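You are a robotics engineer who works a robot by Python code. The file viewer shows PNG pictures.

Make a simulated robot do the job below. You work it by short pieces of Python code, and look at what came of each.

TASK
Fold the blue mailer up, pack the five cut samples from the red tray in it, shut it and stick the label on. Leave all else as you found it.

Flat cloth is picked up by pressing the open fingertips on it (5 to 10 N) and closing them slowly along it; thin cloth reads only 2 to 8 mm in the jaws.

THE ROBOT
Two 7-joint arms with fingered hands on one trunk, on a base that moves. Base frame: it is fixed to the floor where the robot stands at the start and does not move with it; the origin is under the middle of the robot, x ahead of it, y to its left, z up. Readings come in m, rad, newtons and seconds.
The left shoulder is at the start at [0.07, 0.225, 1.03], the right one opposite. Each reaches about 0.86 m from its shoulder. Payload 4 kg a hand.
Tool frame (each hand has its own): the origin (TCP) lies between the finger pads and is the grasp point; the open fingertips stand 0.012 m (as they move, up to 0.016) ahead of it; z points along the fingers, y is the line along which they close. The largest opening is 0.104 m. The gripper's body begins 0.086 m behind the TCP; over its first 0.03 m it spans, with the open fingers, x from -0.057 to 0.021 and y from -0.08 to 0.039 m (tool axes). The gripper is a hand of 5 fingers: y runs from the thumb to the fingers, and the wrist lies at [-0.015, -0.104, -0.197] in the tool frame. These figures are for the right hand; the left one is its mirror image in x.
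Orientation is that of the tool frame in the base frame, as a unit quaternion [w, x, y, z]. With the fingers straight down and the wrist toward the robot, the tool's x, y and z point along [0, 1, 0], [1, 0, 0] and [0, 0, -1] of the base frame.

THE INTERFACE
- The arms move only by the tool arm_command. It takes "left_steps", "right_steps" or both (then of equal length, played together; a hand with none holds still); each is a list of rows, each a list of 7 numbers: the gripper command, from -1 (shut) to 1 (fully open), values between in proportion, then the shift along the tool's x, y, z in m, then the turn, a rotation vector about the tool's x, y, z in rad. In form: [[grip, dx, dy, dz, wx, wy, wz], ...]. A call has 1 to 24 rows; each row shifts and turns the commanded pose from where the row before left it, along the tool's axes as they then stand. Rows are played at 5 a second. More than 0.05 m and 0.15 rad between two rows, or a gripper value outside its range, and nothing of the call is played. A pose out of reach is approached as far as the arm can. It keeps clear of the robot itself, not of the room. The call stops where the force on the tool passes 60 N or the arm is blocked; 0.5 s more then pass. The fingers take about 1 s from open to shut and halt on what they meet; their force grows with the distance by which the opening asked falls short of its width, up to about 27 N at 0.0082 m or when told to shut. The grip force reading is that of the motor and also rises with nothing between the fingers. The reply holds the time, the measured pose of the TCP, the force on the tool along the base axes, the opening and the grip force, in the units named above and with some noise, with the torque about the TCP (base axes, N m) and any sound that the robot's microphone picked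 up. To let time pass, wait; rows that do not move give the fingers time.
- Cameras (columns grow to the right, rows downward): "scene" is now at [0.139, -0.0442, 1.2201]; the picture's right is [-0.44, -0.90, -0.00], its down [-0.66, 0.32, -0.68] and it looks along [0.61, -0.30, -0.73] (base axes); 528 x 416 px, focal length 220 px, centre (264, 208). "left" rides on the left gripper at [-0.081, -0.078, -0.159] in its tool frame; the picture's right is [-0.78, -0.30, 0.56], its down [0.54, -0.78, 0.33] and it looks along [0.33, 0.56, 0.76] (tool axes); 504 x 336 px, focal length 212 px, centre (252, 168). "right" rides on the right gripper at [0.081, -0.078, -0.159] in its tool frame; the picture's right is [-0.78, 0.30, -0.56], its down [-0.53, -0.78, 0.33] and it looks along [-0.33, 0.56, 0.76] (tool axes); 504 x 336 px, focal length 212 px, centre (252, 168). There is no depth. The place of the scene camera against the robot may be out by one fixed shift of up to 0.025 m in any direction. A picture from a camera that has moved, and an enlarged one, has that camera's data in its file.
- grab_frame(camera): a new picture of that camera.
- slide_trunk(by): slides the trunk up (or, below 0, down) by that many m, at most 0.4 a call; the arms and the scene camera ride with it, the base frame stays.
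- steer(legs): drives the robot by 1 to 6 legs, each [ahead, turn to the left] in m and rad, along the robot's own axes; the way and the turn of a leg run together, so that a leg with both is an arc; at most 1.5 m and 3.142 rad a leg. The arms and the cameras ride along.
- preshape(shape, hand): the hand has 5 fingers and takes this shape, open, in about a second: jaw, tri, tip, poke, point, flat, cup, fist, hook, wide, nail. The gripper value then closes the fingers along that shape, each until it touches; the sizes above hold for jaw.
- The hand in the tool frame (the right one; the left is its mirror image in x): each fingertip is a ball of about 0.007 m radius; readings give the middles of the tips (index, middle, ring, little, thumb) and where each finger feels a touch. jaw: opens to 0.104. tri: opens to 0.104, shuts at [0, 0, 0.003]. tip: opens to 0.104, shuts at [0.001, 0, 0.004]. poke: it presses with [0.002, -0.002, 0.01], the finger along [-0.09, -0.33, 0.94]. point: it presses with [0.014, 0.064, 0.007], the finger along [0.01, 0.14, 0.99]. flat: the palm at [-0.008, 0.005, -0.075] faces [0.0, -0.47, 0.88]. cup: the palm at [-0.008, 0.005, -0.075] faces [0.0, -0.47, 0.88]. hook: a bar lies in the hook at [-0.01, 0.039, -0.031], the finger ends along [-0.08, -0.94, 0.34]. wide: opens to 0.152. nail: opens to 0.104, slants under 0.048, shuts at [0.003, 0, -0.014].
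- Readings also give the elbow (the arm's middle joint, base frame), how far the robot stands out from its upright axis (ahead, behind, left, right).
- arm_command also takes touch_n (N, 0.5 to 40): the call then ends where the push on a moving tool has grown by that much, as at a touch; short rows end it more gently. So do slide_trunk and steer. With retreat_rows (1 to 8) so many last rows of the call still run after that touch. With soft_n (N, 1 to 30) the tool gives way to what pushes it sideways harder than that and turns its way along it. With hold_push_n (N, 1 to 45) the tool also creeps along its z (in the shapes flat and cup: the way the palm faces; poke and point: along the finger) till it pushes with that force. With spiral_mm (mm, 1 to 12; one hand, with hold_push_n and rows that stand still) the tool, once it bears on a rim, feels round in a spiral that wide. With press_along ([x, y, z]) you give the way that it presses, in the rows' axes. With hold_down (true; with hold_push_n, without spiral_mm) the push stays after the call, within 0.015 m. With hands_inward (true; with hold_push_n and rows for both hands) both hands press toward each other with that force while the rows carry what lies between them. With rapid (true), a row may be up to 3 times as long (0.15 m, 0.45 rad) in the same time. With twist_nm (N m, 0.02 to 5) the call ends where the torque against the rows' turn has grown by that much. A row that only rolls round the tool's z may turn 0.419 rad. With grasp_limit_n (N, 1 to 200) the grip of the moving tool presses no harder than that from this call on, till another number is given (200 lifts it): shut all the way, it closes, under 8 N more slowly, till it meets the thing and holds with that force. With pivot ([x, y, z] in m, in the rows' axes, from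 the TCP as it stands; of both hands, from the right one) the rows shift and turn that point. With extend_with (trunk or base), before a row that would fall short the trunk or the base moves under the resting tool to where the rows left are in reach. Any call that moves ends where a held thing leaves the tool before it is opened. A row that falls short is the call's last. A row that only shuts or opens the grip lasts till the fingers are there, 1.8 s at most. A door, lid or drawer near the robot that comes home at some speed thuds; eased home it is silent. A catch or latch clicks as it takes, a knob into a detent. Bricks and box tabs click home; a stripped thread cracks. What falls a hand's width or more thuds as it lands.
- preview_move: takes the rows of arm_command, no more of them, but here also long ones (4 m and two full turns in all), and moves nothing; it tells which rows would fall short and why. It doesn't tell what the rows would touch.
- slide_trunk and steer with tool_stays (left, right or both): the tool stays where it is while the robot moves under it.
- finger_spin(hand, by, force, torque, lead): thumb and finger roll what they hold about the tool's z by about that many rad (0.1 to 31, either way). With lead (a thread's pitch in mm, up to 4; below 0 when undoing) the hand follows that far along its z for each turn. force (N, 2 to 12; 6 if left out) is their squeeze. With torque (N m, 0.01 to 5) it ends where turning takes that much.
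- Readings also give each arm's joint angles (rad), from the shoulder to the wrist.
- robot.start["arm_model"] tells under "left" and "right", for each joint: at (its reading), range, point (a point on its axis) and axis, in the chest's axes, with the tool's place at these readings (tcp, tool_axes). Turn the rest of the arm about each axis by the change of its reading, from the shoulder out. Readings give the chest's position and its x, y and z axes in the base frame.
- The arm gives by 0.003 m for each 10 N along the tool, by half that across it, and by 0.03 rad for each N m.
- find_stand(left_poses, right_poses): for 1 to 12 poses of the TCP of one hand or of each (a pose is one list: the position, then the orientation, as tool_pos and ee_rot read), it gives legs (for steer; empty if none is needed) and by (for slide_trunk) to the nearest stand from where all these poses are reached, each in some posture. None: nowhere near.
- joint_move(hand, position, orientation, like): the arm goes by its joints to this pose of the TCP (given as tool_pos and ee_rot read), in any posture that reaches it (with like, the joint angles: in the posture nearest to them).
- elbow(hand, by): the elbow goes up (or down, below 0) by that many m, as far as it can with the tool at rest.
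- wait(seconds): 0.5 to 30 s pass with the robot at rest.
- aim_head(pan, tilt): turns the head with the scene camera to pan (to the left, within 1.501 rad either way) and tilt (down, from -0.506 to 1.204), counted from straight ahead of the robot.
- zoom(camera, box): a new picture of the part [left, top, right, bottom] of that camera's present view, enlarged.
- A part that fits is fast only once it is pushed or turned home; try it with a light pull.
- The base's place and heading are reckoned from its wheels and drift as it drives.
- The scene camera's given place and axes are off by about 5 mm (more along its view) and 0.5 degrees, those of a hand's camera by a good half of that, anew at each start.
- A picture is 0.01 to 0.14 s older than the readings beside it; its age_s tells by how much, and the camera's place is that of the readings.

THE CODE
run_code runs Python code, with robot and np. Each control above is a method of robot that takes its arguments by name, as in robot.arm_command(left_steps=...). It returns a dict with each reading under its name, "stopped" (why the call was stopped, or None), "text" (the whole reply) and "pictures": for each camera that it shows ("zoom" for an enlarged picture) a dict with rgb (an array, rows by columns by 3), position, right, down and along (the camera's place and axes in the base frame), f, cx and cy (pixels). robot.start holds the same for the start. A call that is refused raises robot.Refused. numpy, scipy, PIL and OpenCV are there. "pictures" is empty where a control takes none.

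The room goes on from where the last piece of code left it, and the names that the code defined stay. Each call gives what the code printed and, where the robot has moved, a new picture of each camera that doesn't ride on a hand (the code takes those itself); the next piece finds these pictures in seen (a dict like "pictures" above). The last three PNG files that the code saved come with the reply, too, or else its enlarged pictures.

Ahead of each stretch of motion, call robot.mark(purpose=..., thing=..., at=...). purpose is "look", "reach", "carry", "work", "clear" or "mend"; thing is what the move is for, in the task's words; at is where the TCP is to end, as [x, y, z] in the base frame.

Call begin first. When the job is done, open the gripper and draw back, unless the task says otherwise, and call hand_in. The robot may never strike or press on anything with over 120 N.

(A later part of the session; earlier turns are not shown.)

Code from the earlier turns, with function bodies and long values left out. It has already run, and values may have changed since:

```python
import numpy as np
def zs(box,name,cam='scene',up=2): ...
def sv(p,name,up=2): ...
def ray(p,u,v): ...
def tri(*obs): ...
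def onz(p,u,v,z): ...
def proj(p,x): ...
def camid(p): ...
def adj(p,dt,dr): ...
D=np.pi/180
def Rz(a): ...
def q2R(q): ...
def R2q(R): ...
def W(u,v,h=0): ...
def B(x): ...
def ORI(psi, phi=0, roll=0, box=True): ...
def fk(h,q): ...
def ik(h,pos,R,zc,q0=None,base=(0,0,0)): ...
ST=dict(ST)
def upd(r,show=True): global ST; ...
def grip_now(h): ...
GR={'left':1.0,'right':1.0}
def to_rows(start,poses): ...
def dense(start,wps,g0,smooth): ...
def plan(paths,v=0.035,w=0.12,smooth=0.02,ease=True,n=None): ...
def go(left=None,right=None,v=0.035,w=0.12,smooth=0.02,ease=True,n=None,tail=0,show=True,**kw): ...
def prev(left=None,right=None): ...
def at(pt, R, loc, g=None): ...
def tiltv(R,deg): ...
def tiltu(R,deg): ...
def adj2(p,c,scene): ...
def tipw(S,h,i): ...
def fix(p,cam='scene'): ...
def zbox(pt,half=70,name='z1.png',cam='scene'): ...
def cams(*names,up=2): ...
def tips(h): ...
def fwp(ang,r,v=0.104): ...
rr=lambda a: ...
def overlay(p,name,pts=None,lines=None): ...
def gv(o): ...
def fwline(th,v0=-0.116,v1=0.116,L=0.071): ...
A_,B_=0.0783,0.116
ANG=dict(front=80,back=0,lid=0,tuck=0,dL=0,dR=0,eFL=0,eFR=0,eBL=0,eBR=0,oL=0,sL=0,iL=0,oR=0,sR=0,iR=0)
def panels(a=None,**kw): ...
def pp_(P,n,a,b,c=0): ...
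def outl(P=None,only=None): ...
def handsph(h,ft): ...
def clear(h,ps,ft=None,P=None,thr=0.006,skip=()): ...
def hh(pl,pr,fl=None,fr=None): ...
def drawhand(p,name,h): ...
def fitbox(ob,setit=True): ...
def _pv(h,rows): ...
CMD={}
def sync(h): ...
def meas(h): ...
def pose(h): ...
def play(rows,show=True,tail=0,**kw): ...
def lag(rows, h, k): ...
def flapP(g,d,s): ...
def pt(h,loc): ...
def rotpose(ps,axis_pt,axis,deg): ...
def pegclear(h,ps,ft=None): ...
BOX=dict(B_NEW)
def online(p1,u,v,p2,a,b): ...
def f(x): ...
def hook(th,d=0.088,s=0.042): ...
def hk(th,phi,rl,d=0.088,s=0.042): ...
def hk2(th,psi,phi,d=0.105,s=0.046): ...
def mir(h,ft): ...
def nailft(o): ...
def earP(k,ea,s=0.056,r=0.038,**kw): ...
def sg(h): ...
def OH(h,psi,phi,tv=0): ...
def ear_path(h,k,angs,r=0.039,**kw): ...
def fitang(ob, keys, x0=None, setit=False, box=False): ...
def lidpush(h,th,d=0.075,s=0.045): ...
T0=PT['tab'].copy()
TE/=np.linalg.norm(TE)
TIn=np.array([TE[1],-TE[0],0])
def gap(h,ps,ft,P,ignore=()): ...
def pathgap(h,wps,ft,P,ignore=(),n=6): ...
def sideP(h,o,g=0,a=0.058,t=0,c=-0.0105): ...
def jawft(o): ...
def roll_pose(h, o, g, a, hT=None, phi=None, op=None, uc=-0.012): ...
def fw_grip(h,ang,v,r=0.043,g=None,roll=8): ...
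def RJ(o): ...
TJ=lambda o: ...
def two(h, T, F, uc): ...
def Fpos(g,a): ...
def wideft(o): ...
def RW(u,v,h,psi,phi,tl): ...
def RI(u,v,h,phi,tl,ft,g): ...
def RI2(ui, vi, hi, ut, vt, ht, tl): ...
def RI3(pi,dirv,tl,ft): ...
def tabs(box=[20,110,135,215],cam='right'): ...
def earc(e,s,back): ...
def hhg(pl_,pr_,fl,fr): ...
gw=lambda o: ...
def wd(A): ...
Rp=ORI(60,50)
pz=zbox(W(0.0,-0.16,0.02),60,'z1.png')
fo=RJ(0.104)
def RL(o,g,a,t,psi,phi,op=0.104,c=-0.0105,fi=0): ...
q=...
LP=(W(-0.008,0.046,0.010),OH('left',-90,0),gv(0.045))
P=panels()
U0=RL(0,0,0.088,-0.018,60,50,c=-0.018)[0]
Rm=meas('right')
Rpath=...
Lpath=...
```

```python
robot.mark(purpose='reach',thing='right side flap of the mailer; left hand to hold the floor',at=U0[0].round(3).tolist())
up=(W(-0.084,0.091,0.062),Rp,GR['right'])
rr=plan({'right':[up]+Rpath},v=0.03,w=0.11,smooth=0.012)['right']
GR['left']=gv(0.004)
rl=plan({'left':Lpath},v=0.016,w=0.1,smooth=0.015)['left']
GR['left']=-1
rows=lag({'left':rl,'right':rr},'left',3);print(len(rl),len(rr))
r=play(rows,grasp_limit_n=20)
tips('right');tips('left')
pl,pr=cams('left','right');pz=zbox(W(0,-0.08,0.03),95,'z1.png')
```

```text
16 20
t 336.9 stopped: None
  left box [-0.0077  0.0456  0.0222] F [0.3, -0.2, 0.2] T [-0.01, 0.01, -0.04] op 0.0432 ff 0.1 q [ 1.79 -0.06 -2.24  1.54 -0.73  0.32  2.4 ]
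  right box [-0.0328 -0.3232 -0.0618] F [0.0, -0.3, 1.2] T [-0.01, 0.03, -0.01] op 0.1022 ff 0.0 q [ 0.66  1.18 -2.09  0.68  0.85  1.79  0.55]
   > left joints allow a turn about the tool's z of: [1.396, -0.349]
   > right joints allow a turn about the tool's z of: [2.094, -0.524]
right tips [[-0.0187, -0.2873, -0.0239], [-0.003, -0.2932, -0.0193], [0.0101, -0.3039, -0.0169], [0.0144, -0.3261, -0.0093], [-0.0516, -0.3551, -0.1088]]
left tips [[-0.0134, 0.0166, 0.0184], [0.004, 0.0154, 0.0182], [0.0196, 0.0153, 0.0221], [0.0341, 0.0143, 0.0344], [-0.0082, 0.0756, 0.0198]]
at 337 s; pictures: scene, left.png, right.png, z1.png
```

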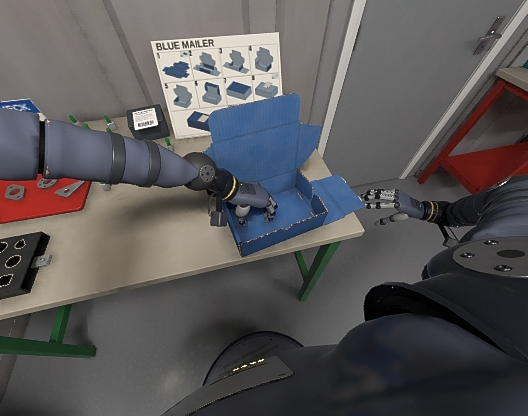

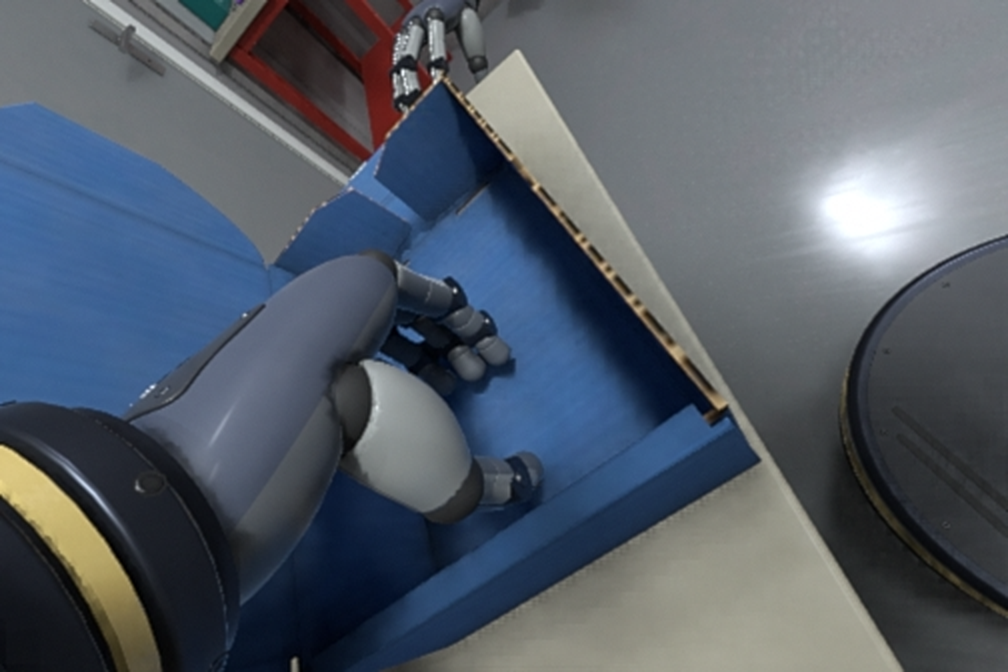

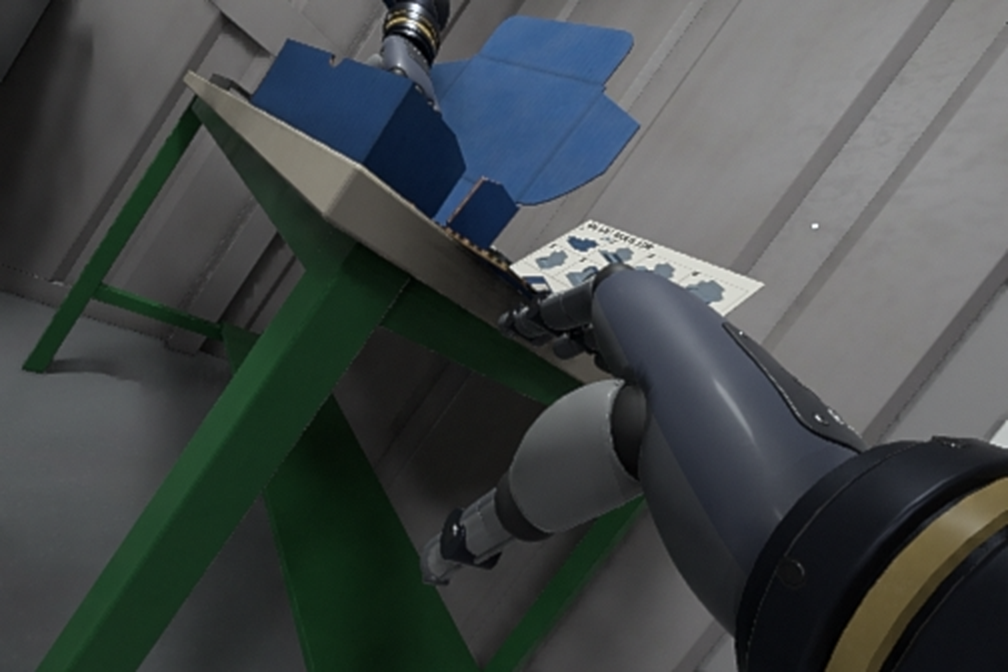

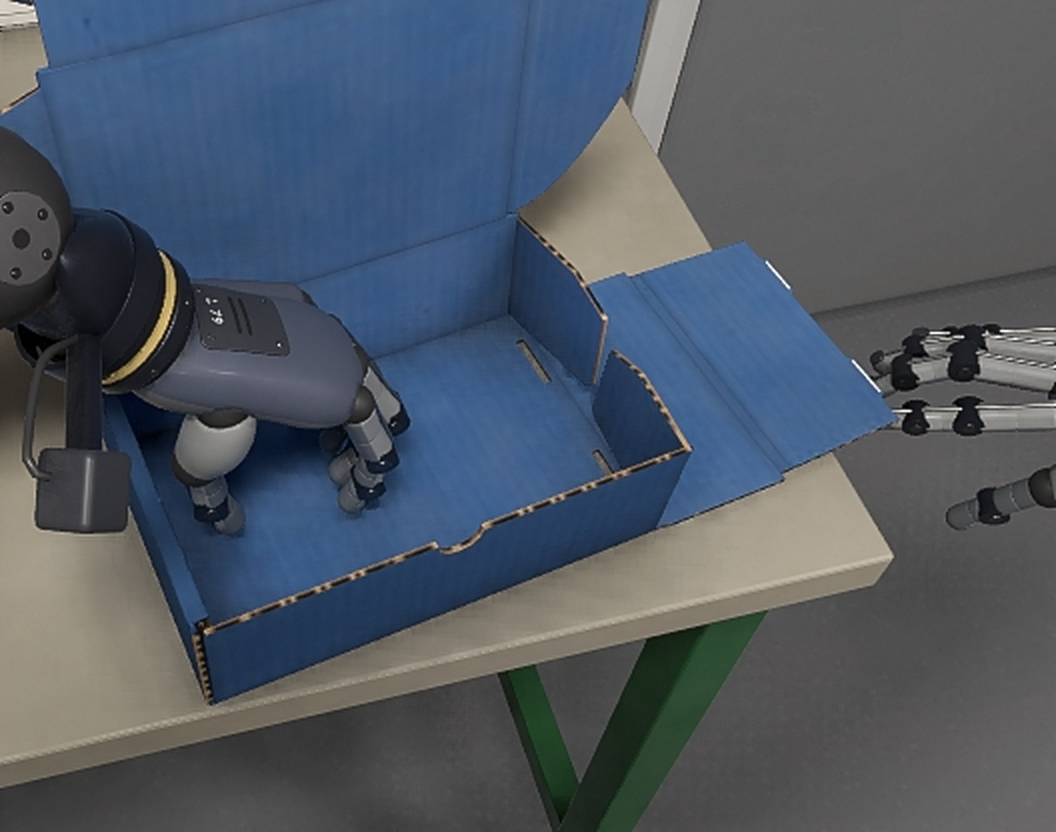

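```python
ob=[(pz,534,361,'base',0.041,-0.112),(pz,213,703,'base',-A_-0.0015,B_,-0.0015),(pl,760,459,'base',-A_-0.0015,B_,-0.0015),(pz,510,314,'base',A_,-B_),
(pz,690,449,'front',0.071,-B_+0.001,-0.0015),(pl,446,77,'front',0.071,-B_+0.001,-0.0015),(pz,205,632,'front',0.071,B_-0.001,-0.0015),(pl,727,405,'front',0.071,B_-0.001,-0.0015),
(pz,507,213,'lid',0,-0.108),(pl,266,265,'lid',0,-0.108),(pz,745,241,'iR',0.0712,0.0707),(pz,894,423,'iR',0.0712,-0.0707),
(pz,606,319,'eBR',0.0715,0.0535),(pl,351,188,'eBR',0.0715,0.0535),(pz,613,352,'eFR',0.0715,0.0535),(pl,374,176,'eFR',0.0715,0.0535)]
fitang(ob,['front','back','eBR','eFR'],[90,88,80,85],box=True,setit=True)
print(BOX['o'],BOX['a']/D,sync('left'),sync('right'));tips('left');tips('right')
P=panels()
for t in(-0.0707,0,0.0707):
    X=pp_(P,'iR',0.0712,t);print(X.round(3),'overhang',round(-(X-T0)@TE,4),'front',round((X-T0)@TIn,3))
print((W(-0.08,0.118,0)-T0)@TIn)
overlay(pz,'z1.png',lines=outl(P)+[[T0,T0+0.4*TIn],[T0,T0+0.4*TE]])
```

```text
{'front': np.float64(89.5), 'back': np.float64(87.3), 'eBR': np.float64(79.1), 'eFR': np.float64(84.5)} ('box', array([ 2.97, -2.93,  6.3 ])) res [-0.6 -1.2 -0.   0.5 -0.1 -1.2 -1.3 -2.6 -0.3  0.8 -2.9 -4.7 -1.4 -0.1
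  0.2  2.1  0.2  0.6 -0.9  2.8  0.1  1.   2.4 -1.1  1.   0.4  1.1  0.7
  0.6  0.6  1.4  0.3]
[ 0.42546109 -0.20598673  0.86335028] -1.3317425104920273 (array([ 0.0004, -0.    , -0.0007]), array([ 0.001, -0.002, -0.003]), np.float64(1.0)) (array([-0.0002, -0.0011,  0.0006]), array([-0.001,  0.001, -0.002]), np.float64(0.999))
left tips [[-0.0146, 0.0208, 0.0184], [0.0026, 0.0178, 0.0182], [0.0181, 0.0159, 0.0221], [0.0325, 0.0134, 0.0344], [-0.0029, 0.0789, 0.0198]]
right tips [[-0.0531, -0.2806, -0.0239], [-0.0382, -0.2883, -0.0193], [-0.0264, -0.3003, -0.0169], [-0.0245, -0.3229, -0.0093], [-0.0932, -0.3445, -0.1088]]
[ 0.349 -0.473  0.863] overhang 0.041 front 0.072
[ 0.419 -0.475  0.863] overhang 0.0296 front 0.142
[ 0.49  -0.477  0.863] overhang 0.0181 front 0.212
9.599302301992451e-05
at 337 s; pictures: scene, z1.png
```

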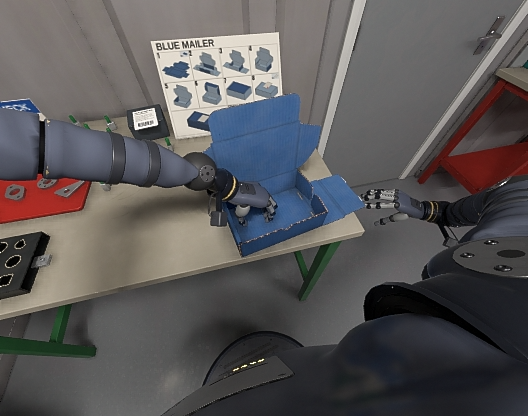

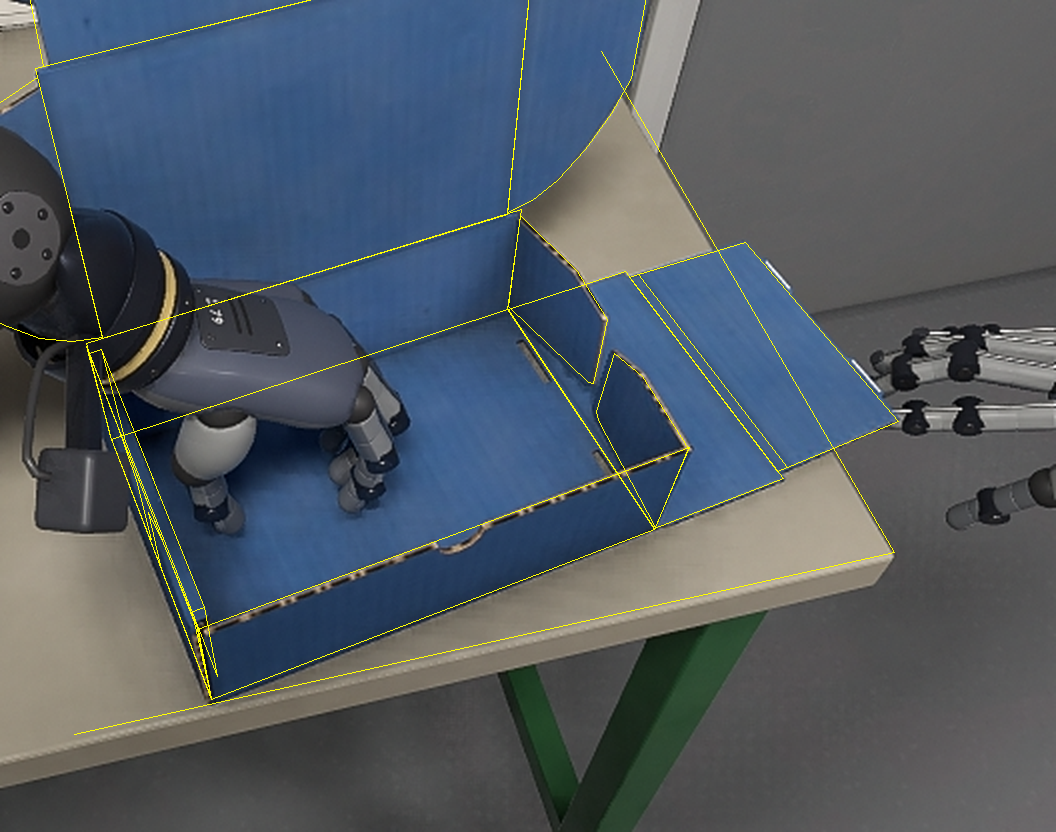

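```python
_play0=play
def play(rows,show=True,tail=0,**kw):
    r=_play0(rows,show,tail,**kw)
    if r['stopped']:CMD.clear()
    return r
LP=(W(-0.008,0.046,0.000),OH('left',-90,0),gv(0.045))
U1=RL(0,0,0.056,-0.022,58,50,c=-0.019);U2=RL(10,0,0.054,-0.02,61,50,c=-0.015);U3=RL(22,0,0.052,-0.018,66,47,c=-0.014);U4=RL(34,0,0.052,-0.016,72,43,c=-0.013)
print(gap('right',U1[0],fo,{'base':P['base']}),clear('right',U1[0],fo,{'iR':P['iR']},0.01)[:80])
robot.mark(purpose='work',thing='right side wall of the mailer',at=U4[0][0].round(3).tolist())
Um=RL(0,0,0.08,-0.022,58,50,c=-0.02)[0]
r=go(left=[LP],right=[Um],n=4,show=False)
r=go(right=[U1[0],U2[0],U3[0],U4[0]],v=0.014,smooth=0.01,tail=2)
tips('right')
pl,pr=cams('left','right');pz=zbox(W(0,-0.13,0.04),60,'z1.png')
```

```text
(11, 'table/idx') iR/idx:1 iR/idxT:9 iR/mid:-6 iR/midT:10 iR/ring:6 iR/ringT:7 table/idx:-23 table
t 341.6 stopped: None
  left box [-0.0072  0.0449  0.0114] F [0.8, 2.6, 21.5] T [0.35, 0.12, 0.05] op 0.0447 ff 0.1 q [ 1.81 -0.1  -2.29  1.56 -0.88  0.23  2.67]
  right box [-0.024  -0.2802  0.0245] F [-0.1, 0.0, 0.7] T [0.0, -0.01, -0.03] op 0.1031 ff 0.0 q [ 1.21  1.33 -2.11  0.93  0.26  1.64  0.8 ]
   > left_mean force: [0.64, 2.9, 22.84]
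   > left_touch: [[-0.0091, 0.0306, 0.0118], [0.007, 0.0295, 0.0128], -, -, [-0.0055, -0.0339, 0.0119]]
   > right_mean force: [-0.54, -0.46, -0.61]
   > right_touch: [-, [-0.0099, 0.072, -0.0133], -, -, -]
   > right joints allow a turn about the tool's z of: [1.92, -4.363]
right tips [[-0.0165, -0.2379, 0.0572], [0.0019, -0.2401, 0.0617], [0.0154, -0.2473, 0.0643], [0.0246, -0.2669, 0.074], [-0.0372, -0.3209, -0.0174]]
at 342 s; pictures: scene, left.png, right.png, z1.png
```

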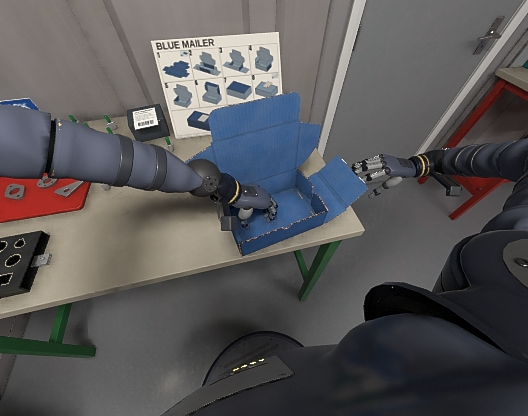

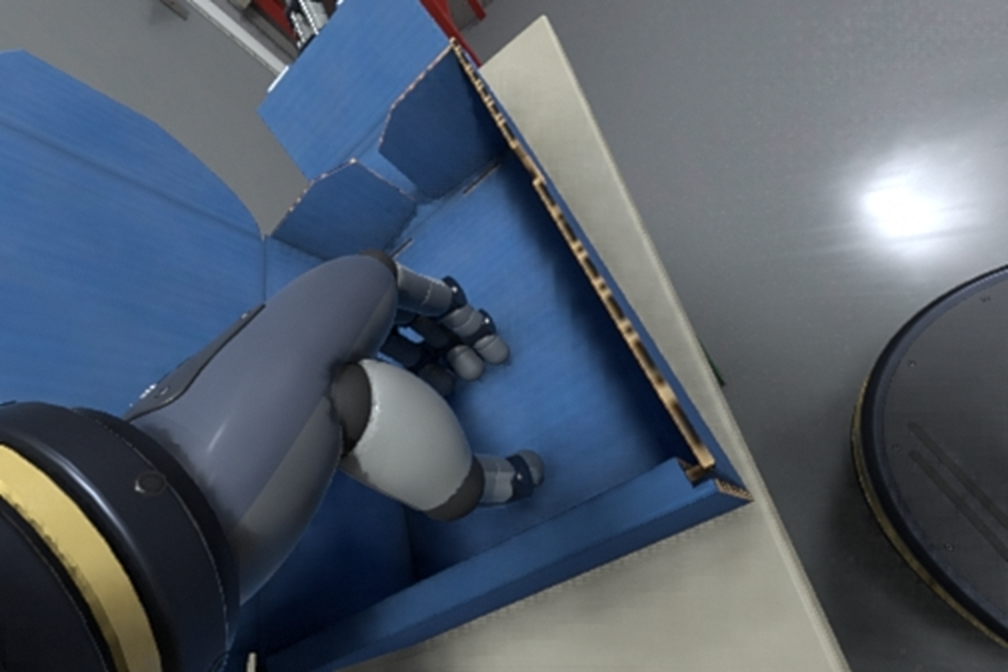

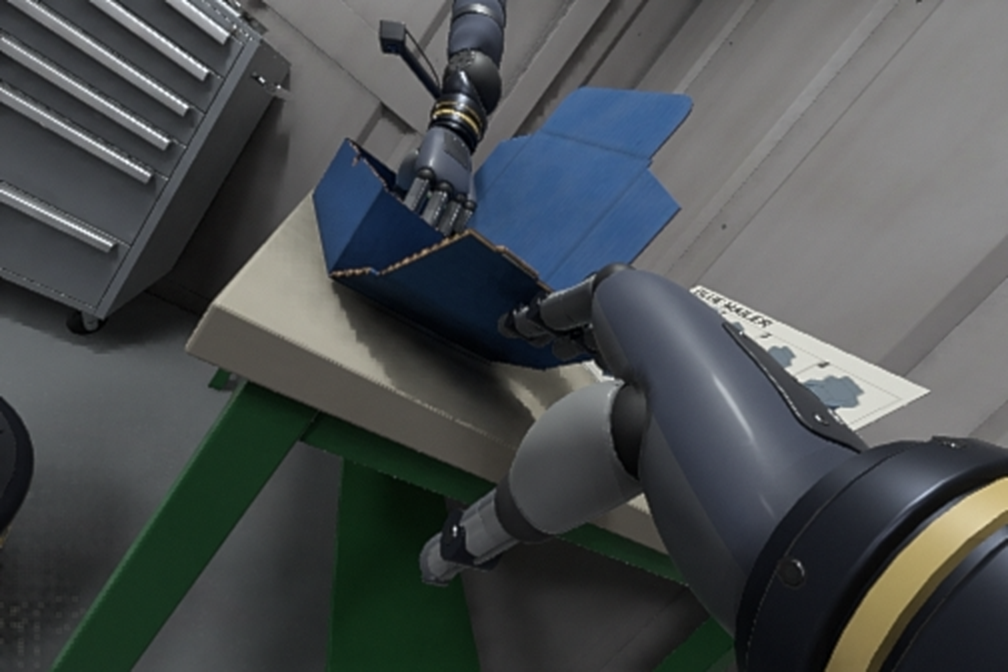

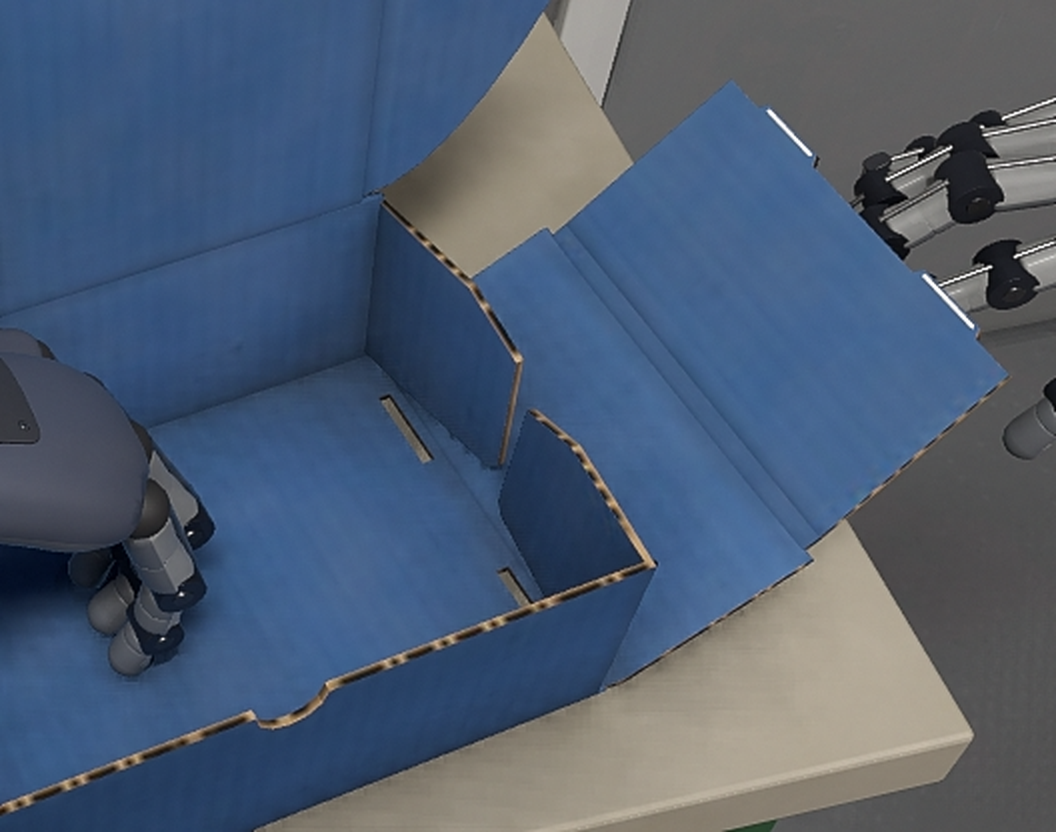

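```python
ob=[(pz,406,429,'base',0.041,-0.112),(pz,367,355,'base',A_,-B_),(pz,652,564,'front',0.071,-B_+0.001,-0.0015),(pl,453,40,'front',0.071,-B_+0.001,-0.0015),(pl,752,500,'base',-A_-0.0015,B_,-0.0015),
(pz,365,198,'lid',0,-0.108),(pl,263,237,'lid',0,-0.108),(pz,730,80,'iR',0.0712,0.0707),(pz,1008,375,'iR',0.0712,-0.0707),(pl,258,110,'iR',0.0712,0.0707),(pr,470,230,'iR',0.0712,-0.0707),
(pz,548,227,'oR',0.074,0.0778),(pz,812,562,'oR',0.074,-0.0778),(pr,378,272,'oR',0.074,-0.0778),
(pz,518,360,'eBR',0.0715,0.0535),(pl,353,161,'eBR',0.0715,0.0535),(pz,530,411,'eFR',0.0715,0.0535),(pl,379,149,'eFR',0.0715,0.0535)]
fitang(ob,['front','back','eBR','eFR','oR','sR'],[90,88,80,85,25,25],box=True,setit=True)
z2=zbox(W(0.015,-0.125,0.005),14,'z2.png')
```

```text
{'front': np.float64(90.0), 'back': np.float64(87.9), 'eBR': np.float64(79.4), 'eFR': np.float64(84.2), 'oR': np.float64(26.6), 'sR': np.float64(14.8)} ('box', array([0.19, 0.43, 0.17])) res [-1.1 -1.7 -1.5 -3.1 -0.8  0.2 -2.  -2.2 -0.2 -2.6 -0.5 -0.3 -3.1  1.2
  2.4  0.7  0.9  0.6 -3.1 -1.4 -0.8  1.9 -2.3  0.9 -2.9 -0.2 -5.7 -0.8
  0.9  1.6  0.9 -0.3  0.3  0.9 -1.1  0.3]
at 342 s; pictures: z2.png
```

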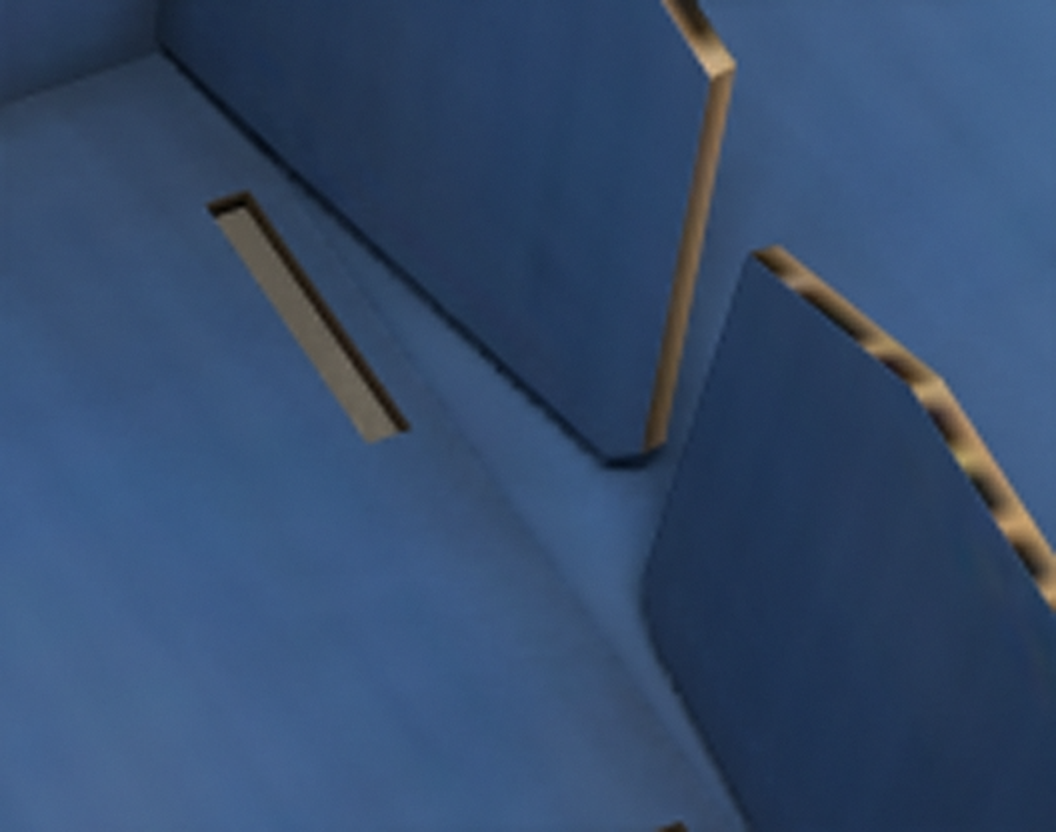

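```python
V=[RL(27,12,0.036,-0.016,76,46,c=-0.012),RL(31,10,0.02,-0.014,80,46,c=-0.0115),RL(46,10,0.022,-0.012,84,42,c=-0.011)]
for A,P,ft in V:print(B(A[0]).round(3),' '.join(x for x in clear('right',A,ft,P,0.004).split() if not x.startswith('table')),gap('right',A,ft,{'base':P['base']}))
r=go(right=[x[0] for x in V],v=0.01,smooth=0.008,tail=2)
tips('right')
pl,pr=cams('left','right');pz=zbox(W(0,-0.13,0.04),60,'z1.png')
```

```text
[-0.021 -0.267  0.011] iR/idx:3 iR/idxT:2 iR/mid:-5 (47, 'table/mid')
[-0.016 -0.252  0.007] iR/idx:3 iR/idxT:2 iR/mid:-5 iR/midT:3 iR/ring:4 (43, 'table/mid')
[-0.011 -0.24   0.034] iR/idx:3 iR/idxT:1 iR/mid:-2 iR/midT:2 iR/ringT:3 (38, 'table/thumb')
t 344.1 stopped: None
  left box [-0.0076  0.044   0.0105] F [0.3, 1.5, 22.0] T [0.38, 0.12, 0.0] op 0.044 ff 1.8 q [ 1.81 -0.1  -2.29  1.57 -0.88  0.22  2.66]
  right box [-0.0094 -0.2403  0.0344] F [-0.7, -0.6, -0.7] T [0.01, 0.02, -0.02] op 0.1031 ff 0.0 q [ 1.28  1.24 -2.11  0.92  0.12  1.7   0.83]
   > left_mean force: [-0.11, 1.65, 21.22]
   > left_touch: [[-0.0098, 0.0309, 0.0115], -, -, -, [-0.0042, -0.0333, 0.0103]]
   > right_mean force: [-0.47, -0.84, -0.78]
   > right_touch: [-, [-0.0098, 0.0728, -0.0098], -, -, -]
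   > right joints allow a turn about the tool's z of: [1.745, -4.363]
right tips [[-0.0105, -0.197, 0.0668], [0.0068, -0.1948, 0.0721], [0.0226, -0.1997, 0.0738], [0.0348, -0.2173, 0.0849], [-0.0142, -0.2831, -0.0072]]
at 344 s; pictures: scene, left.png, right.png, z1.png
```

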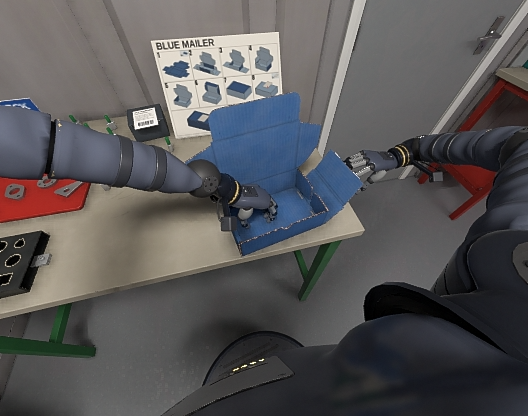

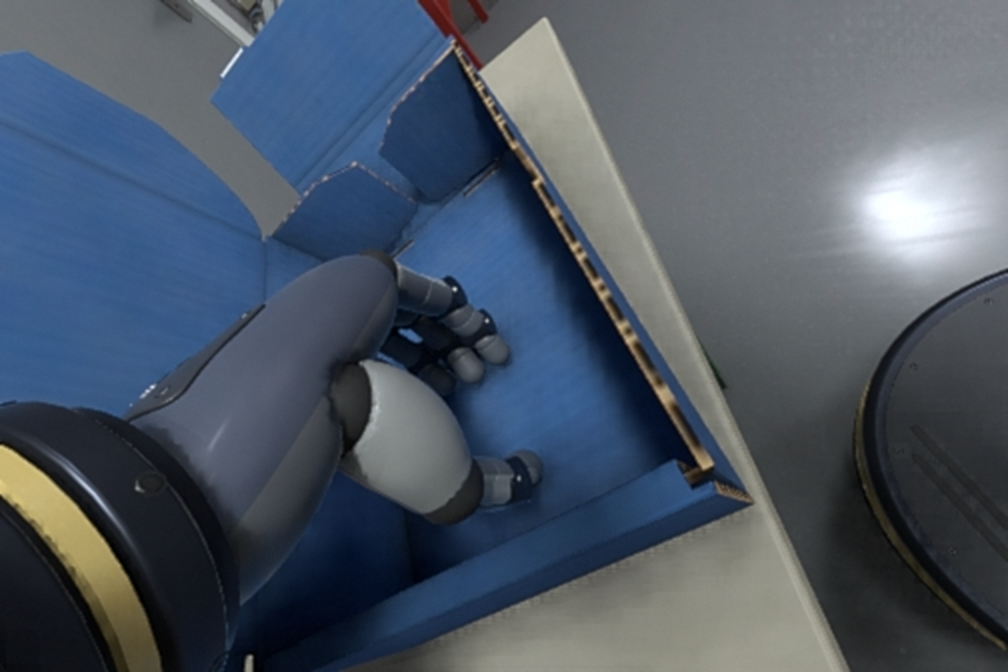

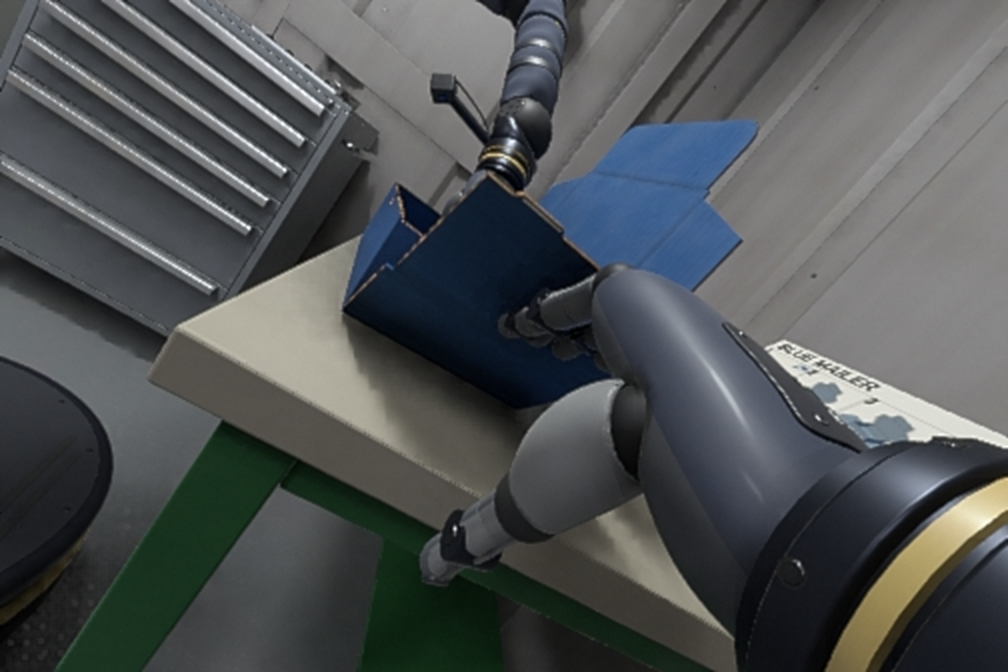

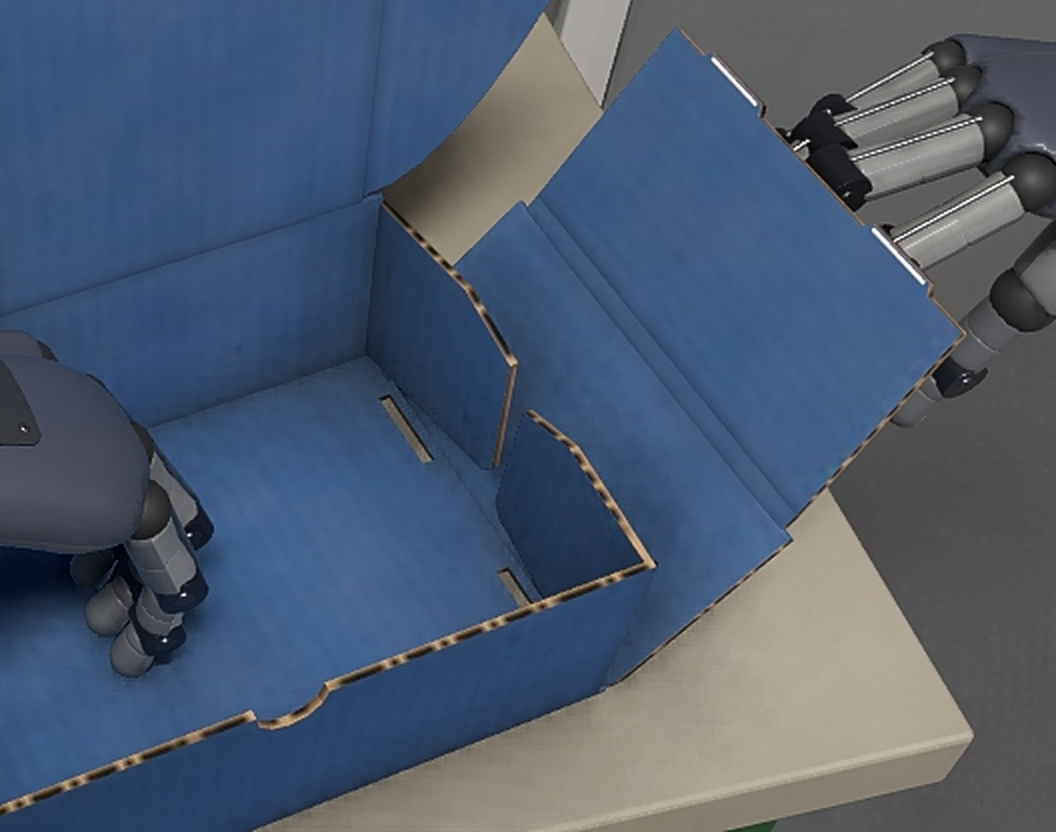

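```python
def FP(g,a,o=90):
    # finger-tip centre (|v|,h) on the inner wall, by the mid-plane model
    d=lambda x:np.array([np.cos(x*D),np.sin(x*D)]);s=0.45*g
    return np.array([0.1175,-0.0015])+0.073*d(o)+0.006*d(o+s)+a*d(o+g)+0.0085*d(o+g-90)
def RF(F,phi,op,uc=-0.004,psi=90):
    return at(W(uc,-F[0],F[1]),ORI(psi,phi),[0,op/2+0.007,0.0035],gw(op))
def R2_(T,F,uc=-0.004):
    p,R,g=two('right',T,F,uc);return (p,R,gw((g+1)/2*0.104))
Wp=[RF(FP(10,0.026,66),38,0.104,psi=88),RF(FP(12,0.033,87),34,0.10),RF(FP(32,0.046),33,0.09),RF(FP(54,0.053),33,0.075),RF(FP(75,0.054),31,0.064)]
for A,(o,g),op in zip(Wp,[(66,10),(87,12),(90,32),(90,54),(90,75)],[.104,.1,.09,.075,.064]):
    P=panels(oR=o,sR=g,eBR=88,eFR=88);print(B(A[0]).round(3),B(A[0]+A[1]@RJ(op)[4]).round(3),clear('right',A,RJ(op),P,0.004),hh(meas('left'),A,None,RJ(op)))
prev(right=Wp)
r=go(right=Wp,v=0.014,smooth=0.012,tail=2)
tips('right')
pl,pr=cams('left','right');pz=zbox(W(0,-0.10,0.05),55,'z1.png')
```

```text
[-0.006 -0.212  0.06 ] [-0.007 -0.258  0.022] iR/idx:3 iR/idxT:0 iR/mid:1 iR/midT:1 iR/ring:4 iR/ringT:2 hands 147 mid/mid
[-0.004 -0.174  0.082] [-0.004 -0.22   0.048] iR/idx:4 iR/idxT:0 iR/mid:1 iR/midT:-1 iR/ringT:1 hands 115 mid/mid
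[-0.004 -0.144  0.095] [-0.004 -0.188  0.065] iR/idx:3 iR/idxT:-0 iR/mid:2 iR/midT:-1 iR/ringT:2 hands 94 mid/mid
[-0.004 -0.116  0.094] [-0.004 -0.153  0.067] iR/idx:3 iR/idxT:-1 iR/mid:2 iR/midT:-2 iR/ringT:2 hands 72 mid/mid
[-0.004 -0.099  0.082] [-0.004 -0.132  0.059] iR/idx:3 iR/idxT:-1 iR/mid:2 iR/midT:-2 iR/ringT:2 hands 54 mid/mid
every row is in reach
right fingertips at the last pose, as now bent (base frame): [[0.415, -0.256, 0.969], [0.432, -0.253, 0.972], [0.449, -0.255, 0.975], [0.463, -0.268, 0.988], [0.419, -0.355, 0.912]]
t 347.6 stopped: None
  left box [-0.0077  0.0438  0.0104] F [0.6, 0.8, 18.9] T [0.19, 0.13, 0.0] op 0.0459 ff 2.0 q [ 1.8  -0.1  -2.29  1.56 -0.88  0.22  2.66]
  right box [-0.0031 -0.0988  0.0828] F [-0.9, -1.1, 1.3] T [0.08, 0.0, 0.03] op 0.065 ff 0.0 q [ 1.58  1.35 -2.05  1.59 -0.25  1.18  1.19]
   > left_mean force: [0.16, 0.64, 20.65]
   > left_touch: [[-0.0102, 0.03, 0.0122], [0.0064, 0.0284, 0.0116], -, -, [-0.0035, -0.0332, 0.0109]]
   > right_mean force: [0.06, -1.76, 2.66]
   > right_touch: [-, [-0.0083, 0.0388, 0.0126], -, -, -]
   > right joints allow a turn about the tool's z of: [1.047, -4.712]
right tips [[-0.0093, -0.0636, 0.1003], [0.0081, -0.0632, 0.0991], [0.0239, -0.0647, 0.1038], [0.0399, -0.0696, 0.1153], [-0.0038, -0.1316, 0.0596]]
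at 348 s; pictures: scene, left.png, right.png, z1.png
```

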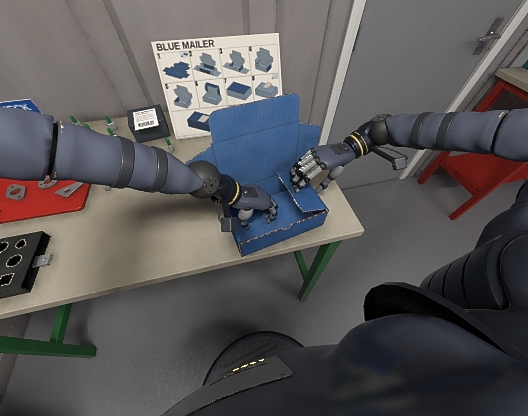

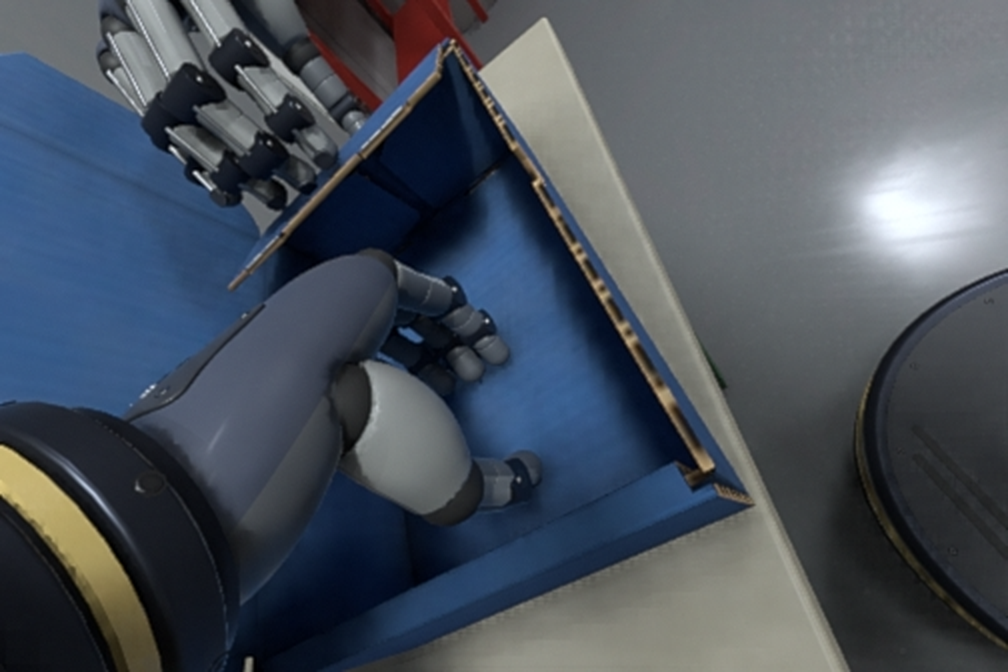

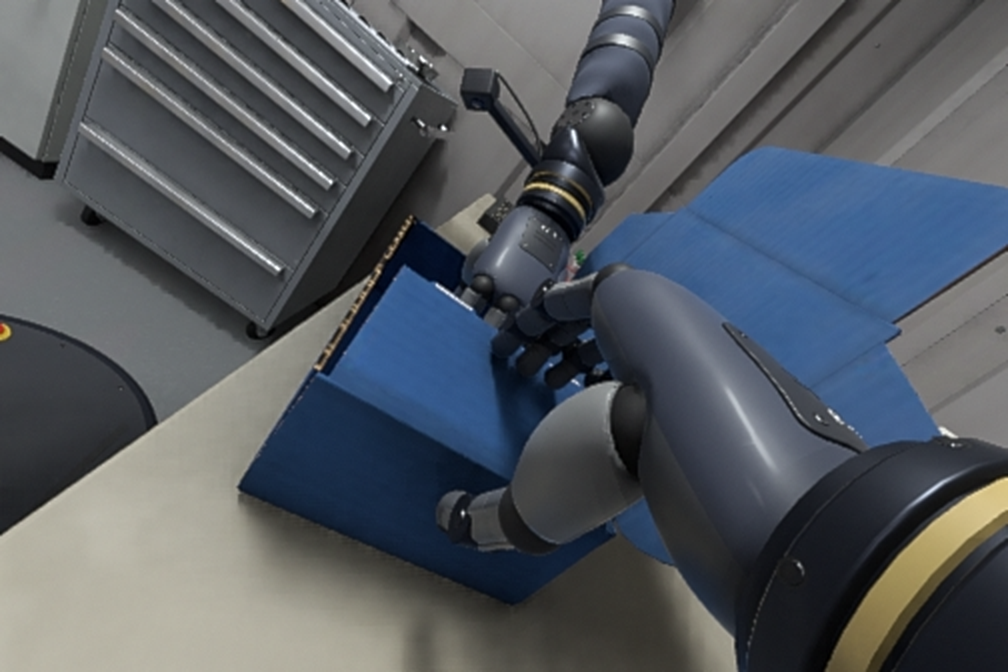

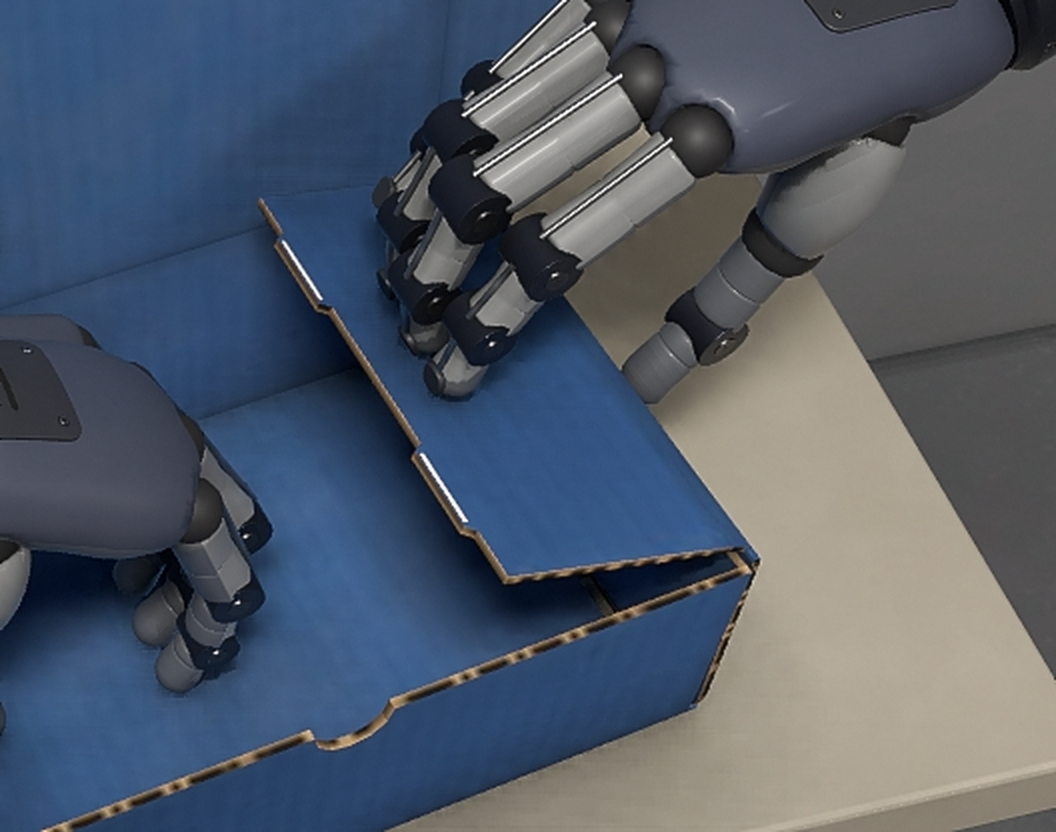

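```python
Wp=[R2_((0.128,hT),FP(g,a)) for g,a,hT in[(95,.053,.056),(120,.051,.050),(143,.049,.042),(160,.047,.036)]]
for A in Wp:print(B(A[0]).round(3),A[2],hh(meas('left'),A,None,RJ((A[2]+1)/2*0.152)))
robot.mark(purpose='work',thing='right inner wall of the mailer',at=W(-0.004,-0.114,0.032).round(3).tolist())
r=go(right=Wp,v=0.008,w=0.07,smooth=0.008,tail=2)
tips('right')
pl,pr=cams('left','right');pz=zbox(W(0,-0.10,0.05),45,'z1.png')
```

```text
[-0.004 -0.095  0.071] -0.2350614483008413 hands 42 mid/mid
[-0.004 -0.096  0.057] -0.34023289044221916 hands 32 mid/mid
[-0.004 -0.102  0.045] -0.49708692063005355 hands 33 mid/mid
[-0.004 -0.108  0.038] -0.651874978842278 hands 36 mid/mid
t 350.7 stopped: None
  left box [-0.0078  0.0436  0.0104] F [-0.2, 1.0, 20.4] T [0.17, 0.12, 0.0] op 0.0461 ff 2.3 q [ 1.8  -0.1  -2.29  1.56 -0.88  0.22  2.66]
  right box [-0.004  -0.1095  0.0386] F [-0.4, -3.6, 4.6] T [-0.02, 0.03, -0.01] op 0.0254 ff 3.1 q [ 1.8   1.28 -2.16  1.86 -1.06  0.95  1.89]
   > left_mean force: [0.51, 0.43, 19.78]
   > left_touch: [[-0.0097, 0.0302, 0.0107], [0.0075, 0.028, 0.0125], -, -, [-0.0043, -0.0336, 0.0111]]
   > right_mean force: [-0.68, -6.2, 9.92]
   > right_touch: [[0.0058, 0.0123, 0.0047], -, [-0.0271, 0.0116, 0.0031], -, [0.0005, -0.0114, 0.0009]]
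   > right joints allow a turn about the tool's z of: [0.698, -5.411]
right tips [[-0.0092, -0.0921, 0.0342], [0.0069, -0.0909, 0.0335], [0.0232, -0.0925, 0.0357], [0.039, -0.0901, 0.0493], [-0.0035, -0.1264, 0.0383]]
at 351 s; pictures: scene, left.png, right.png, z1.png
```

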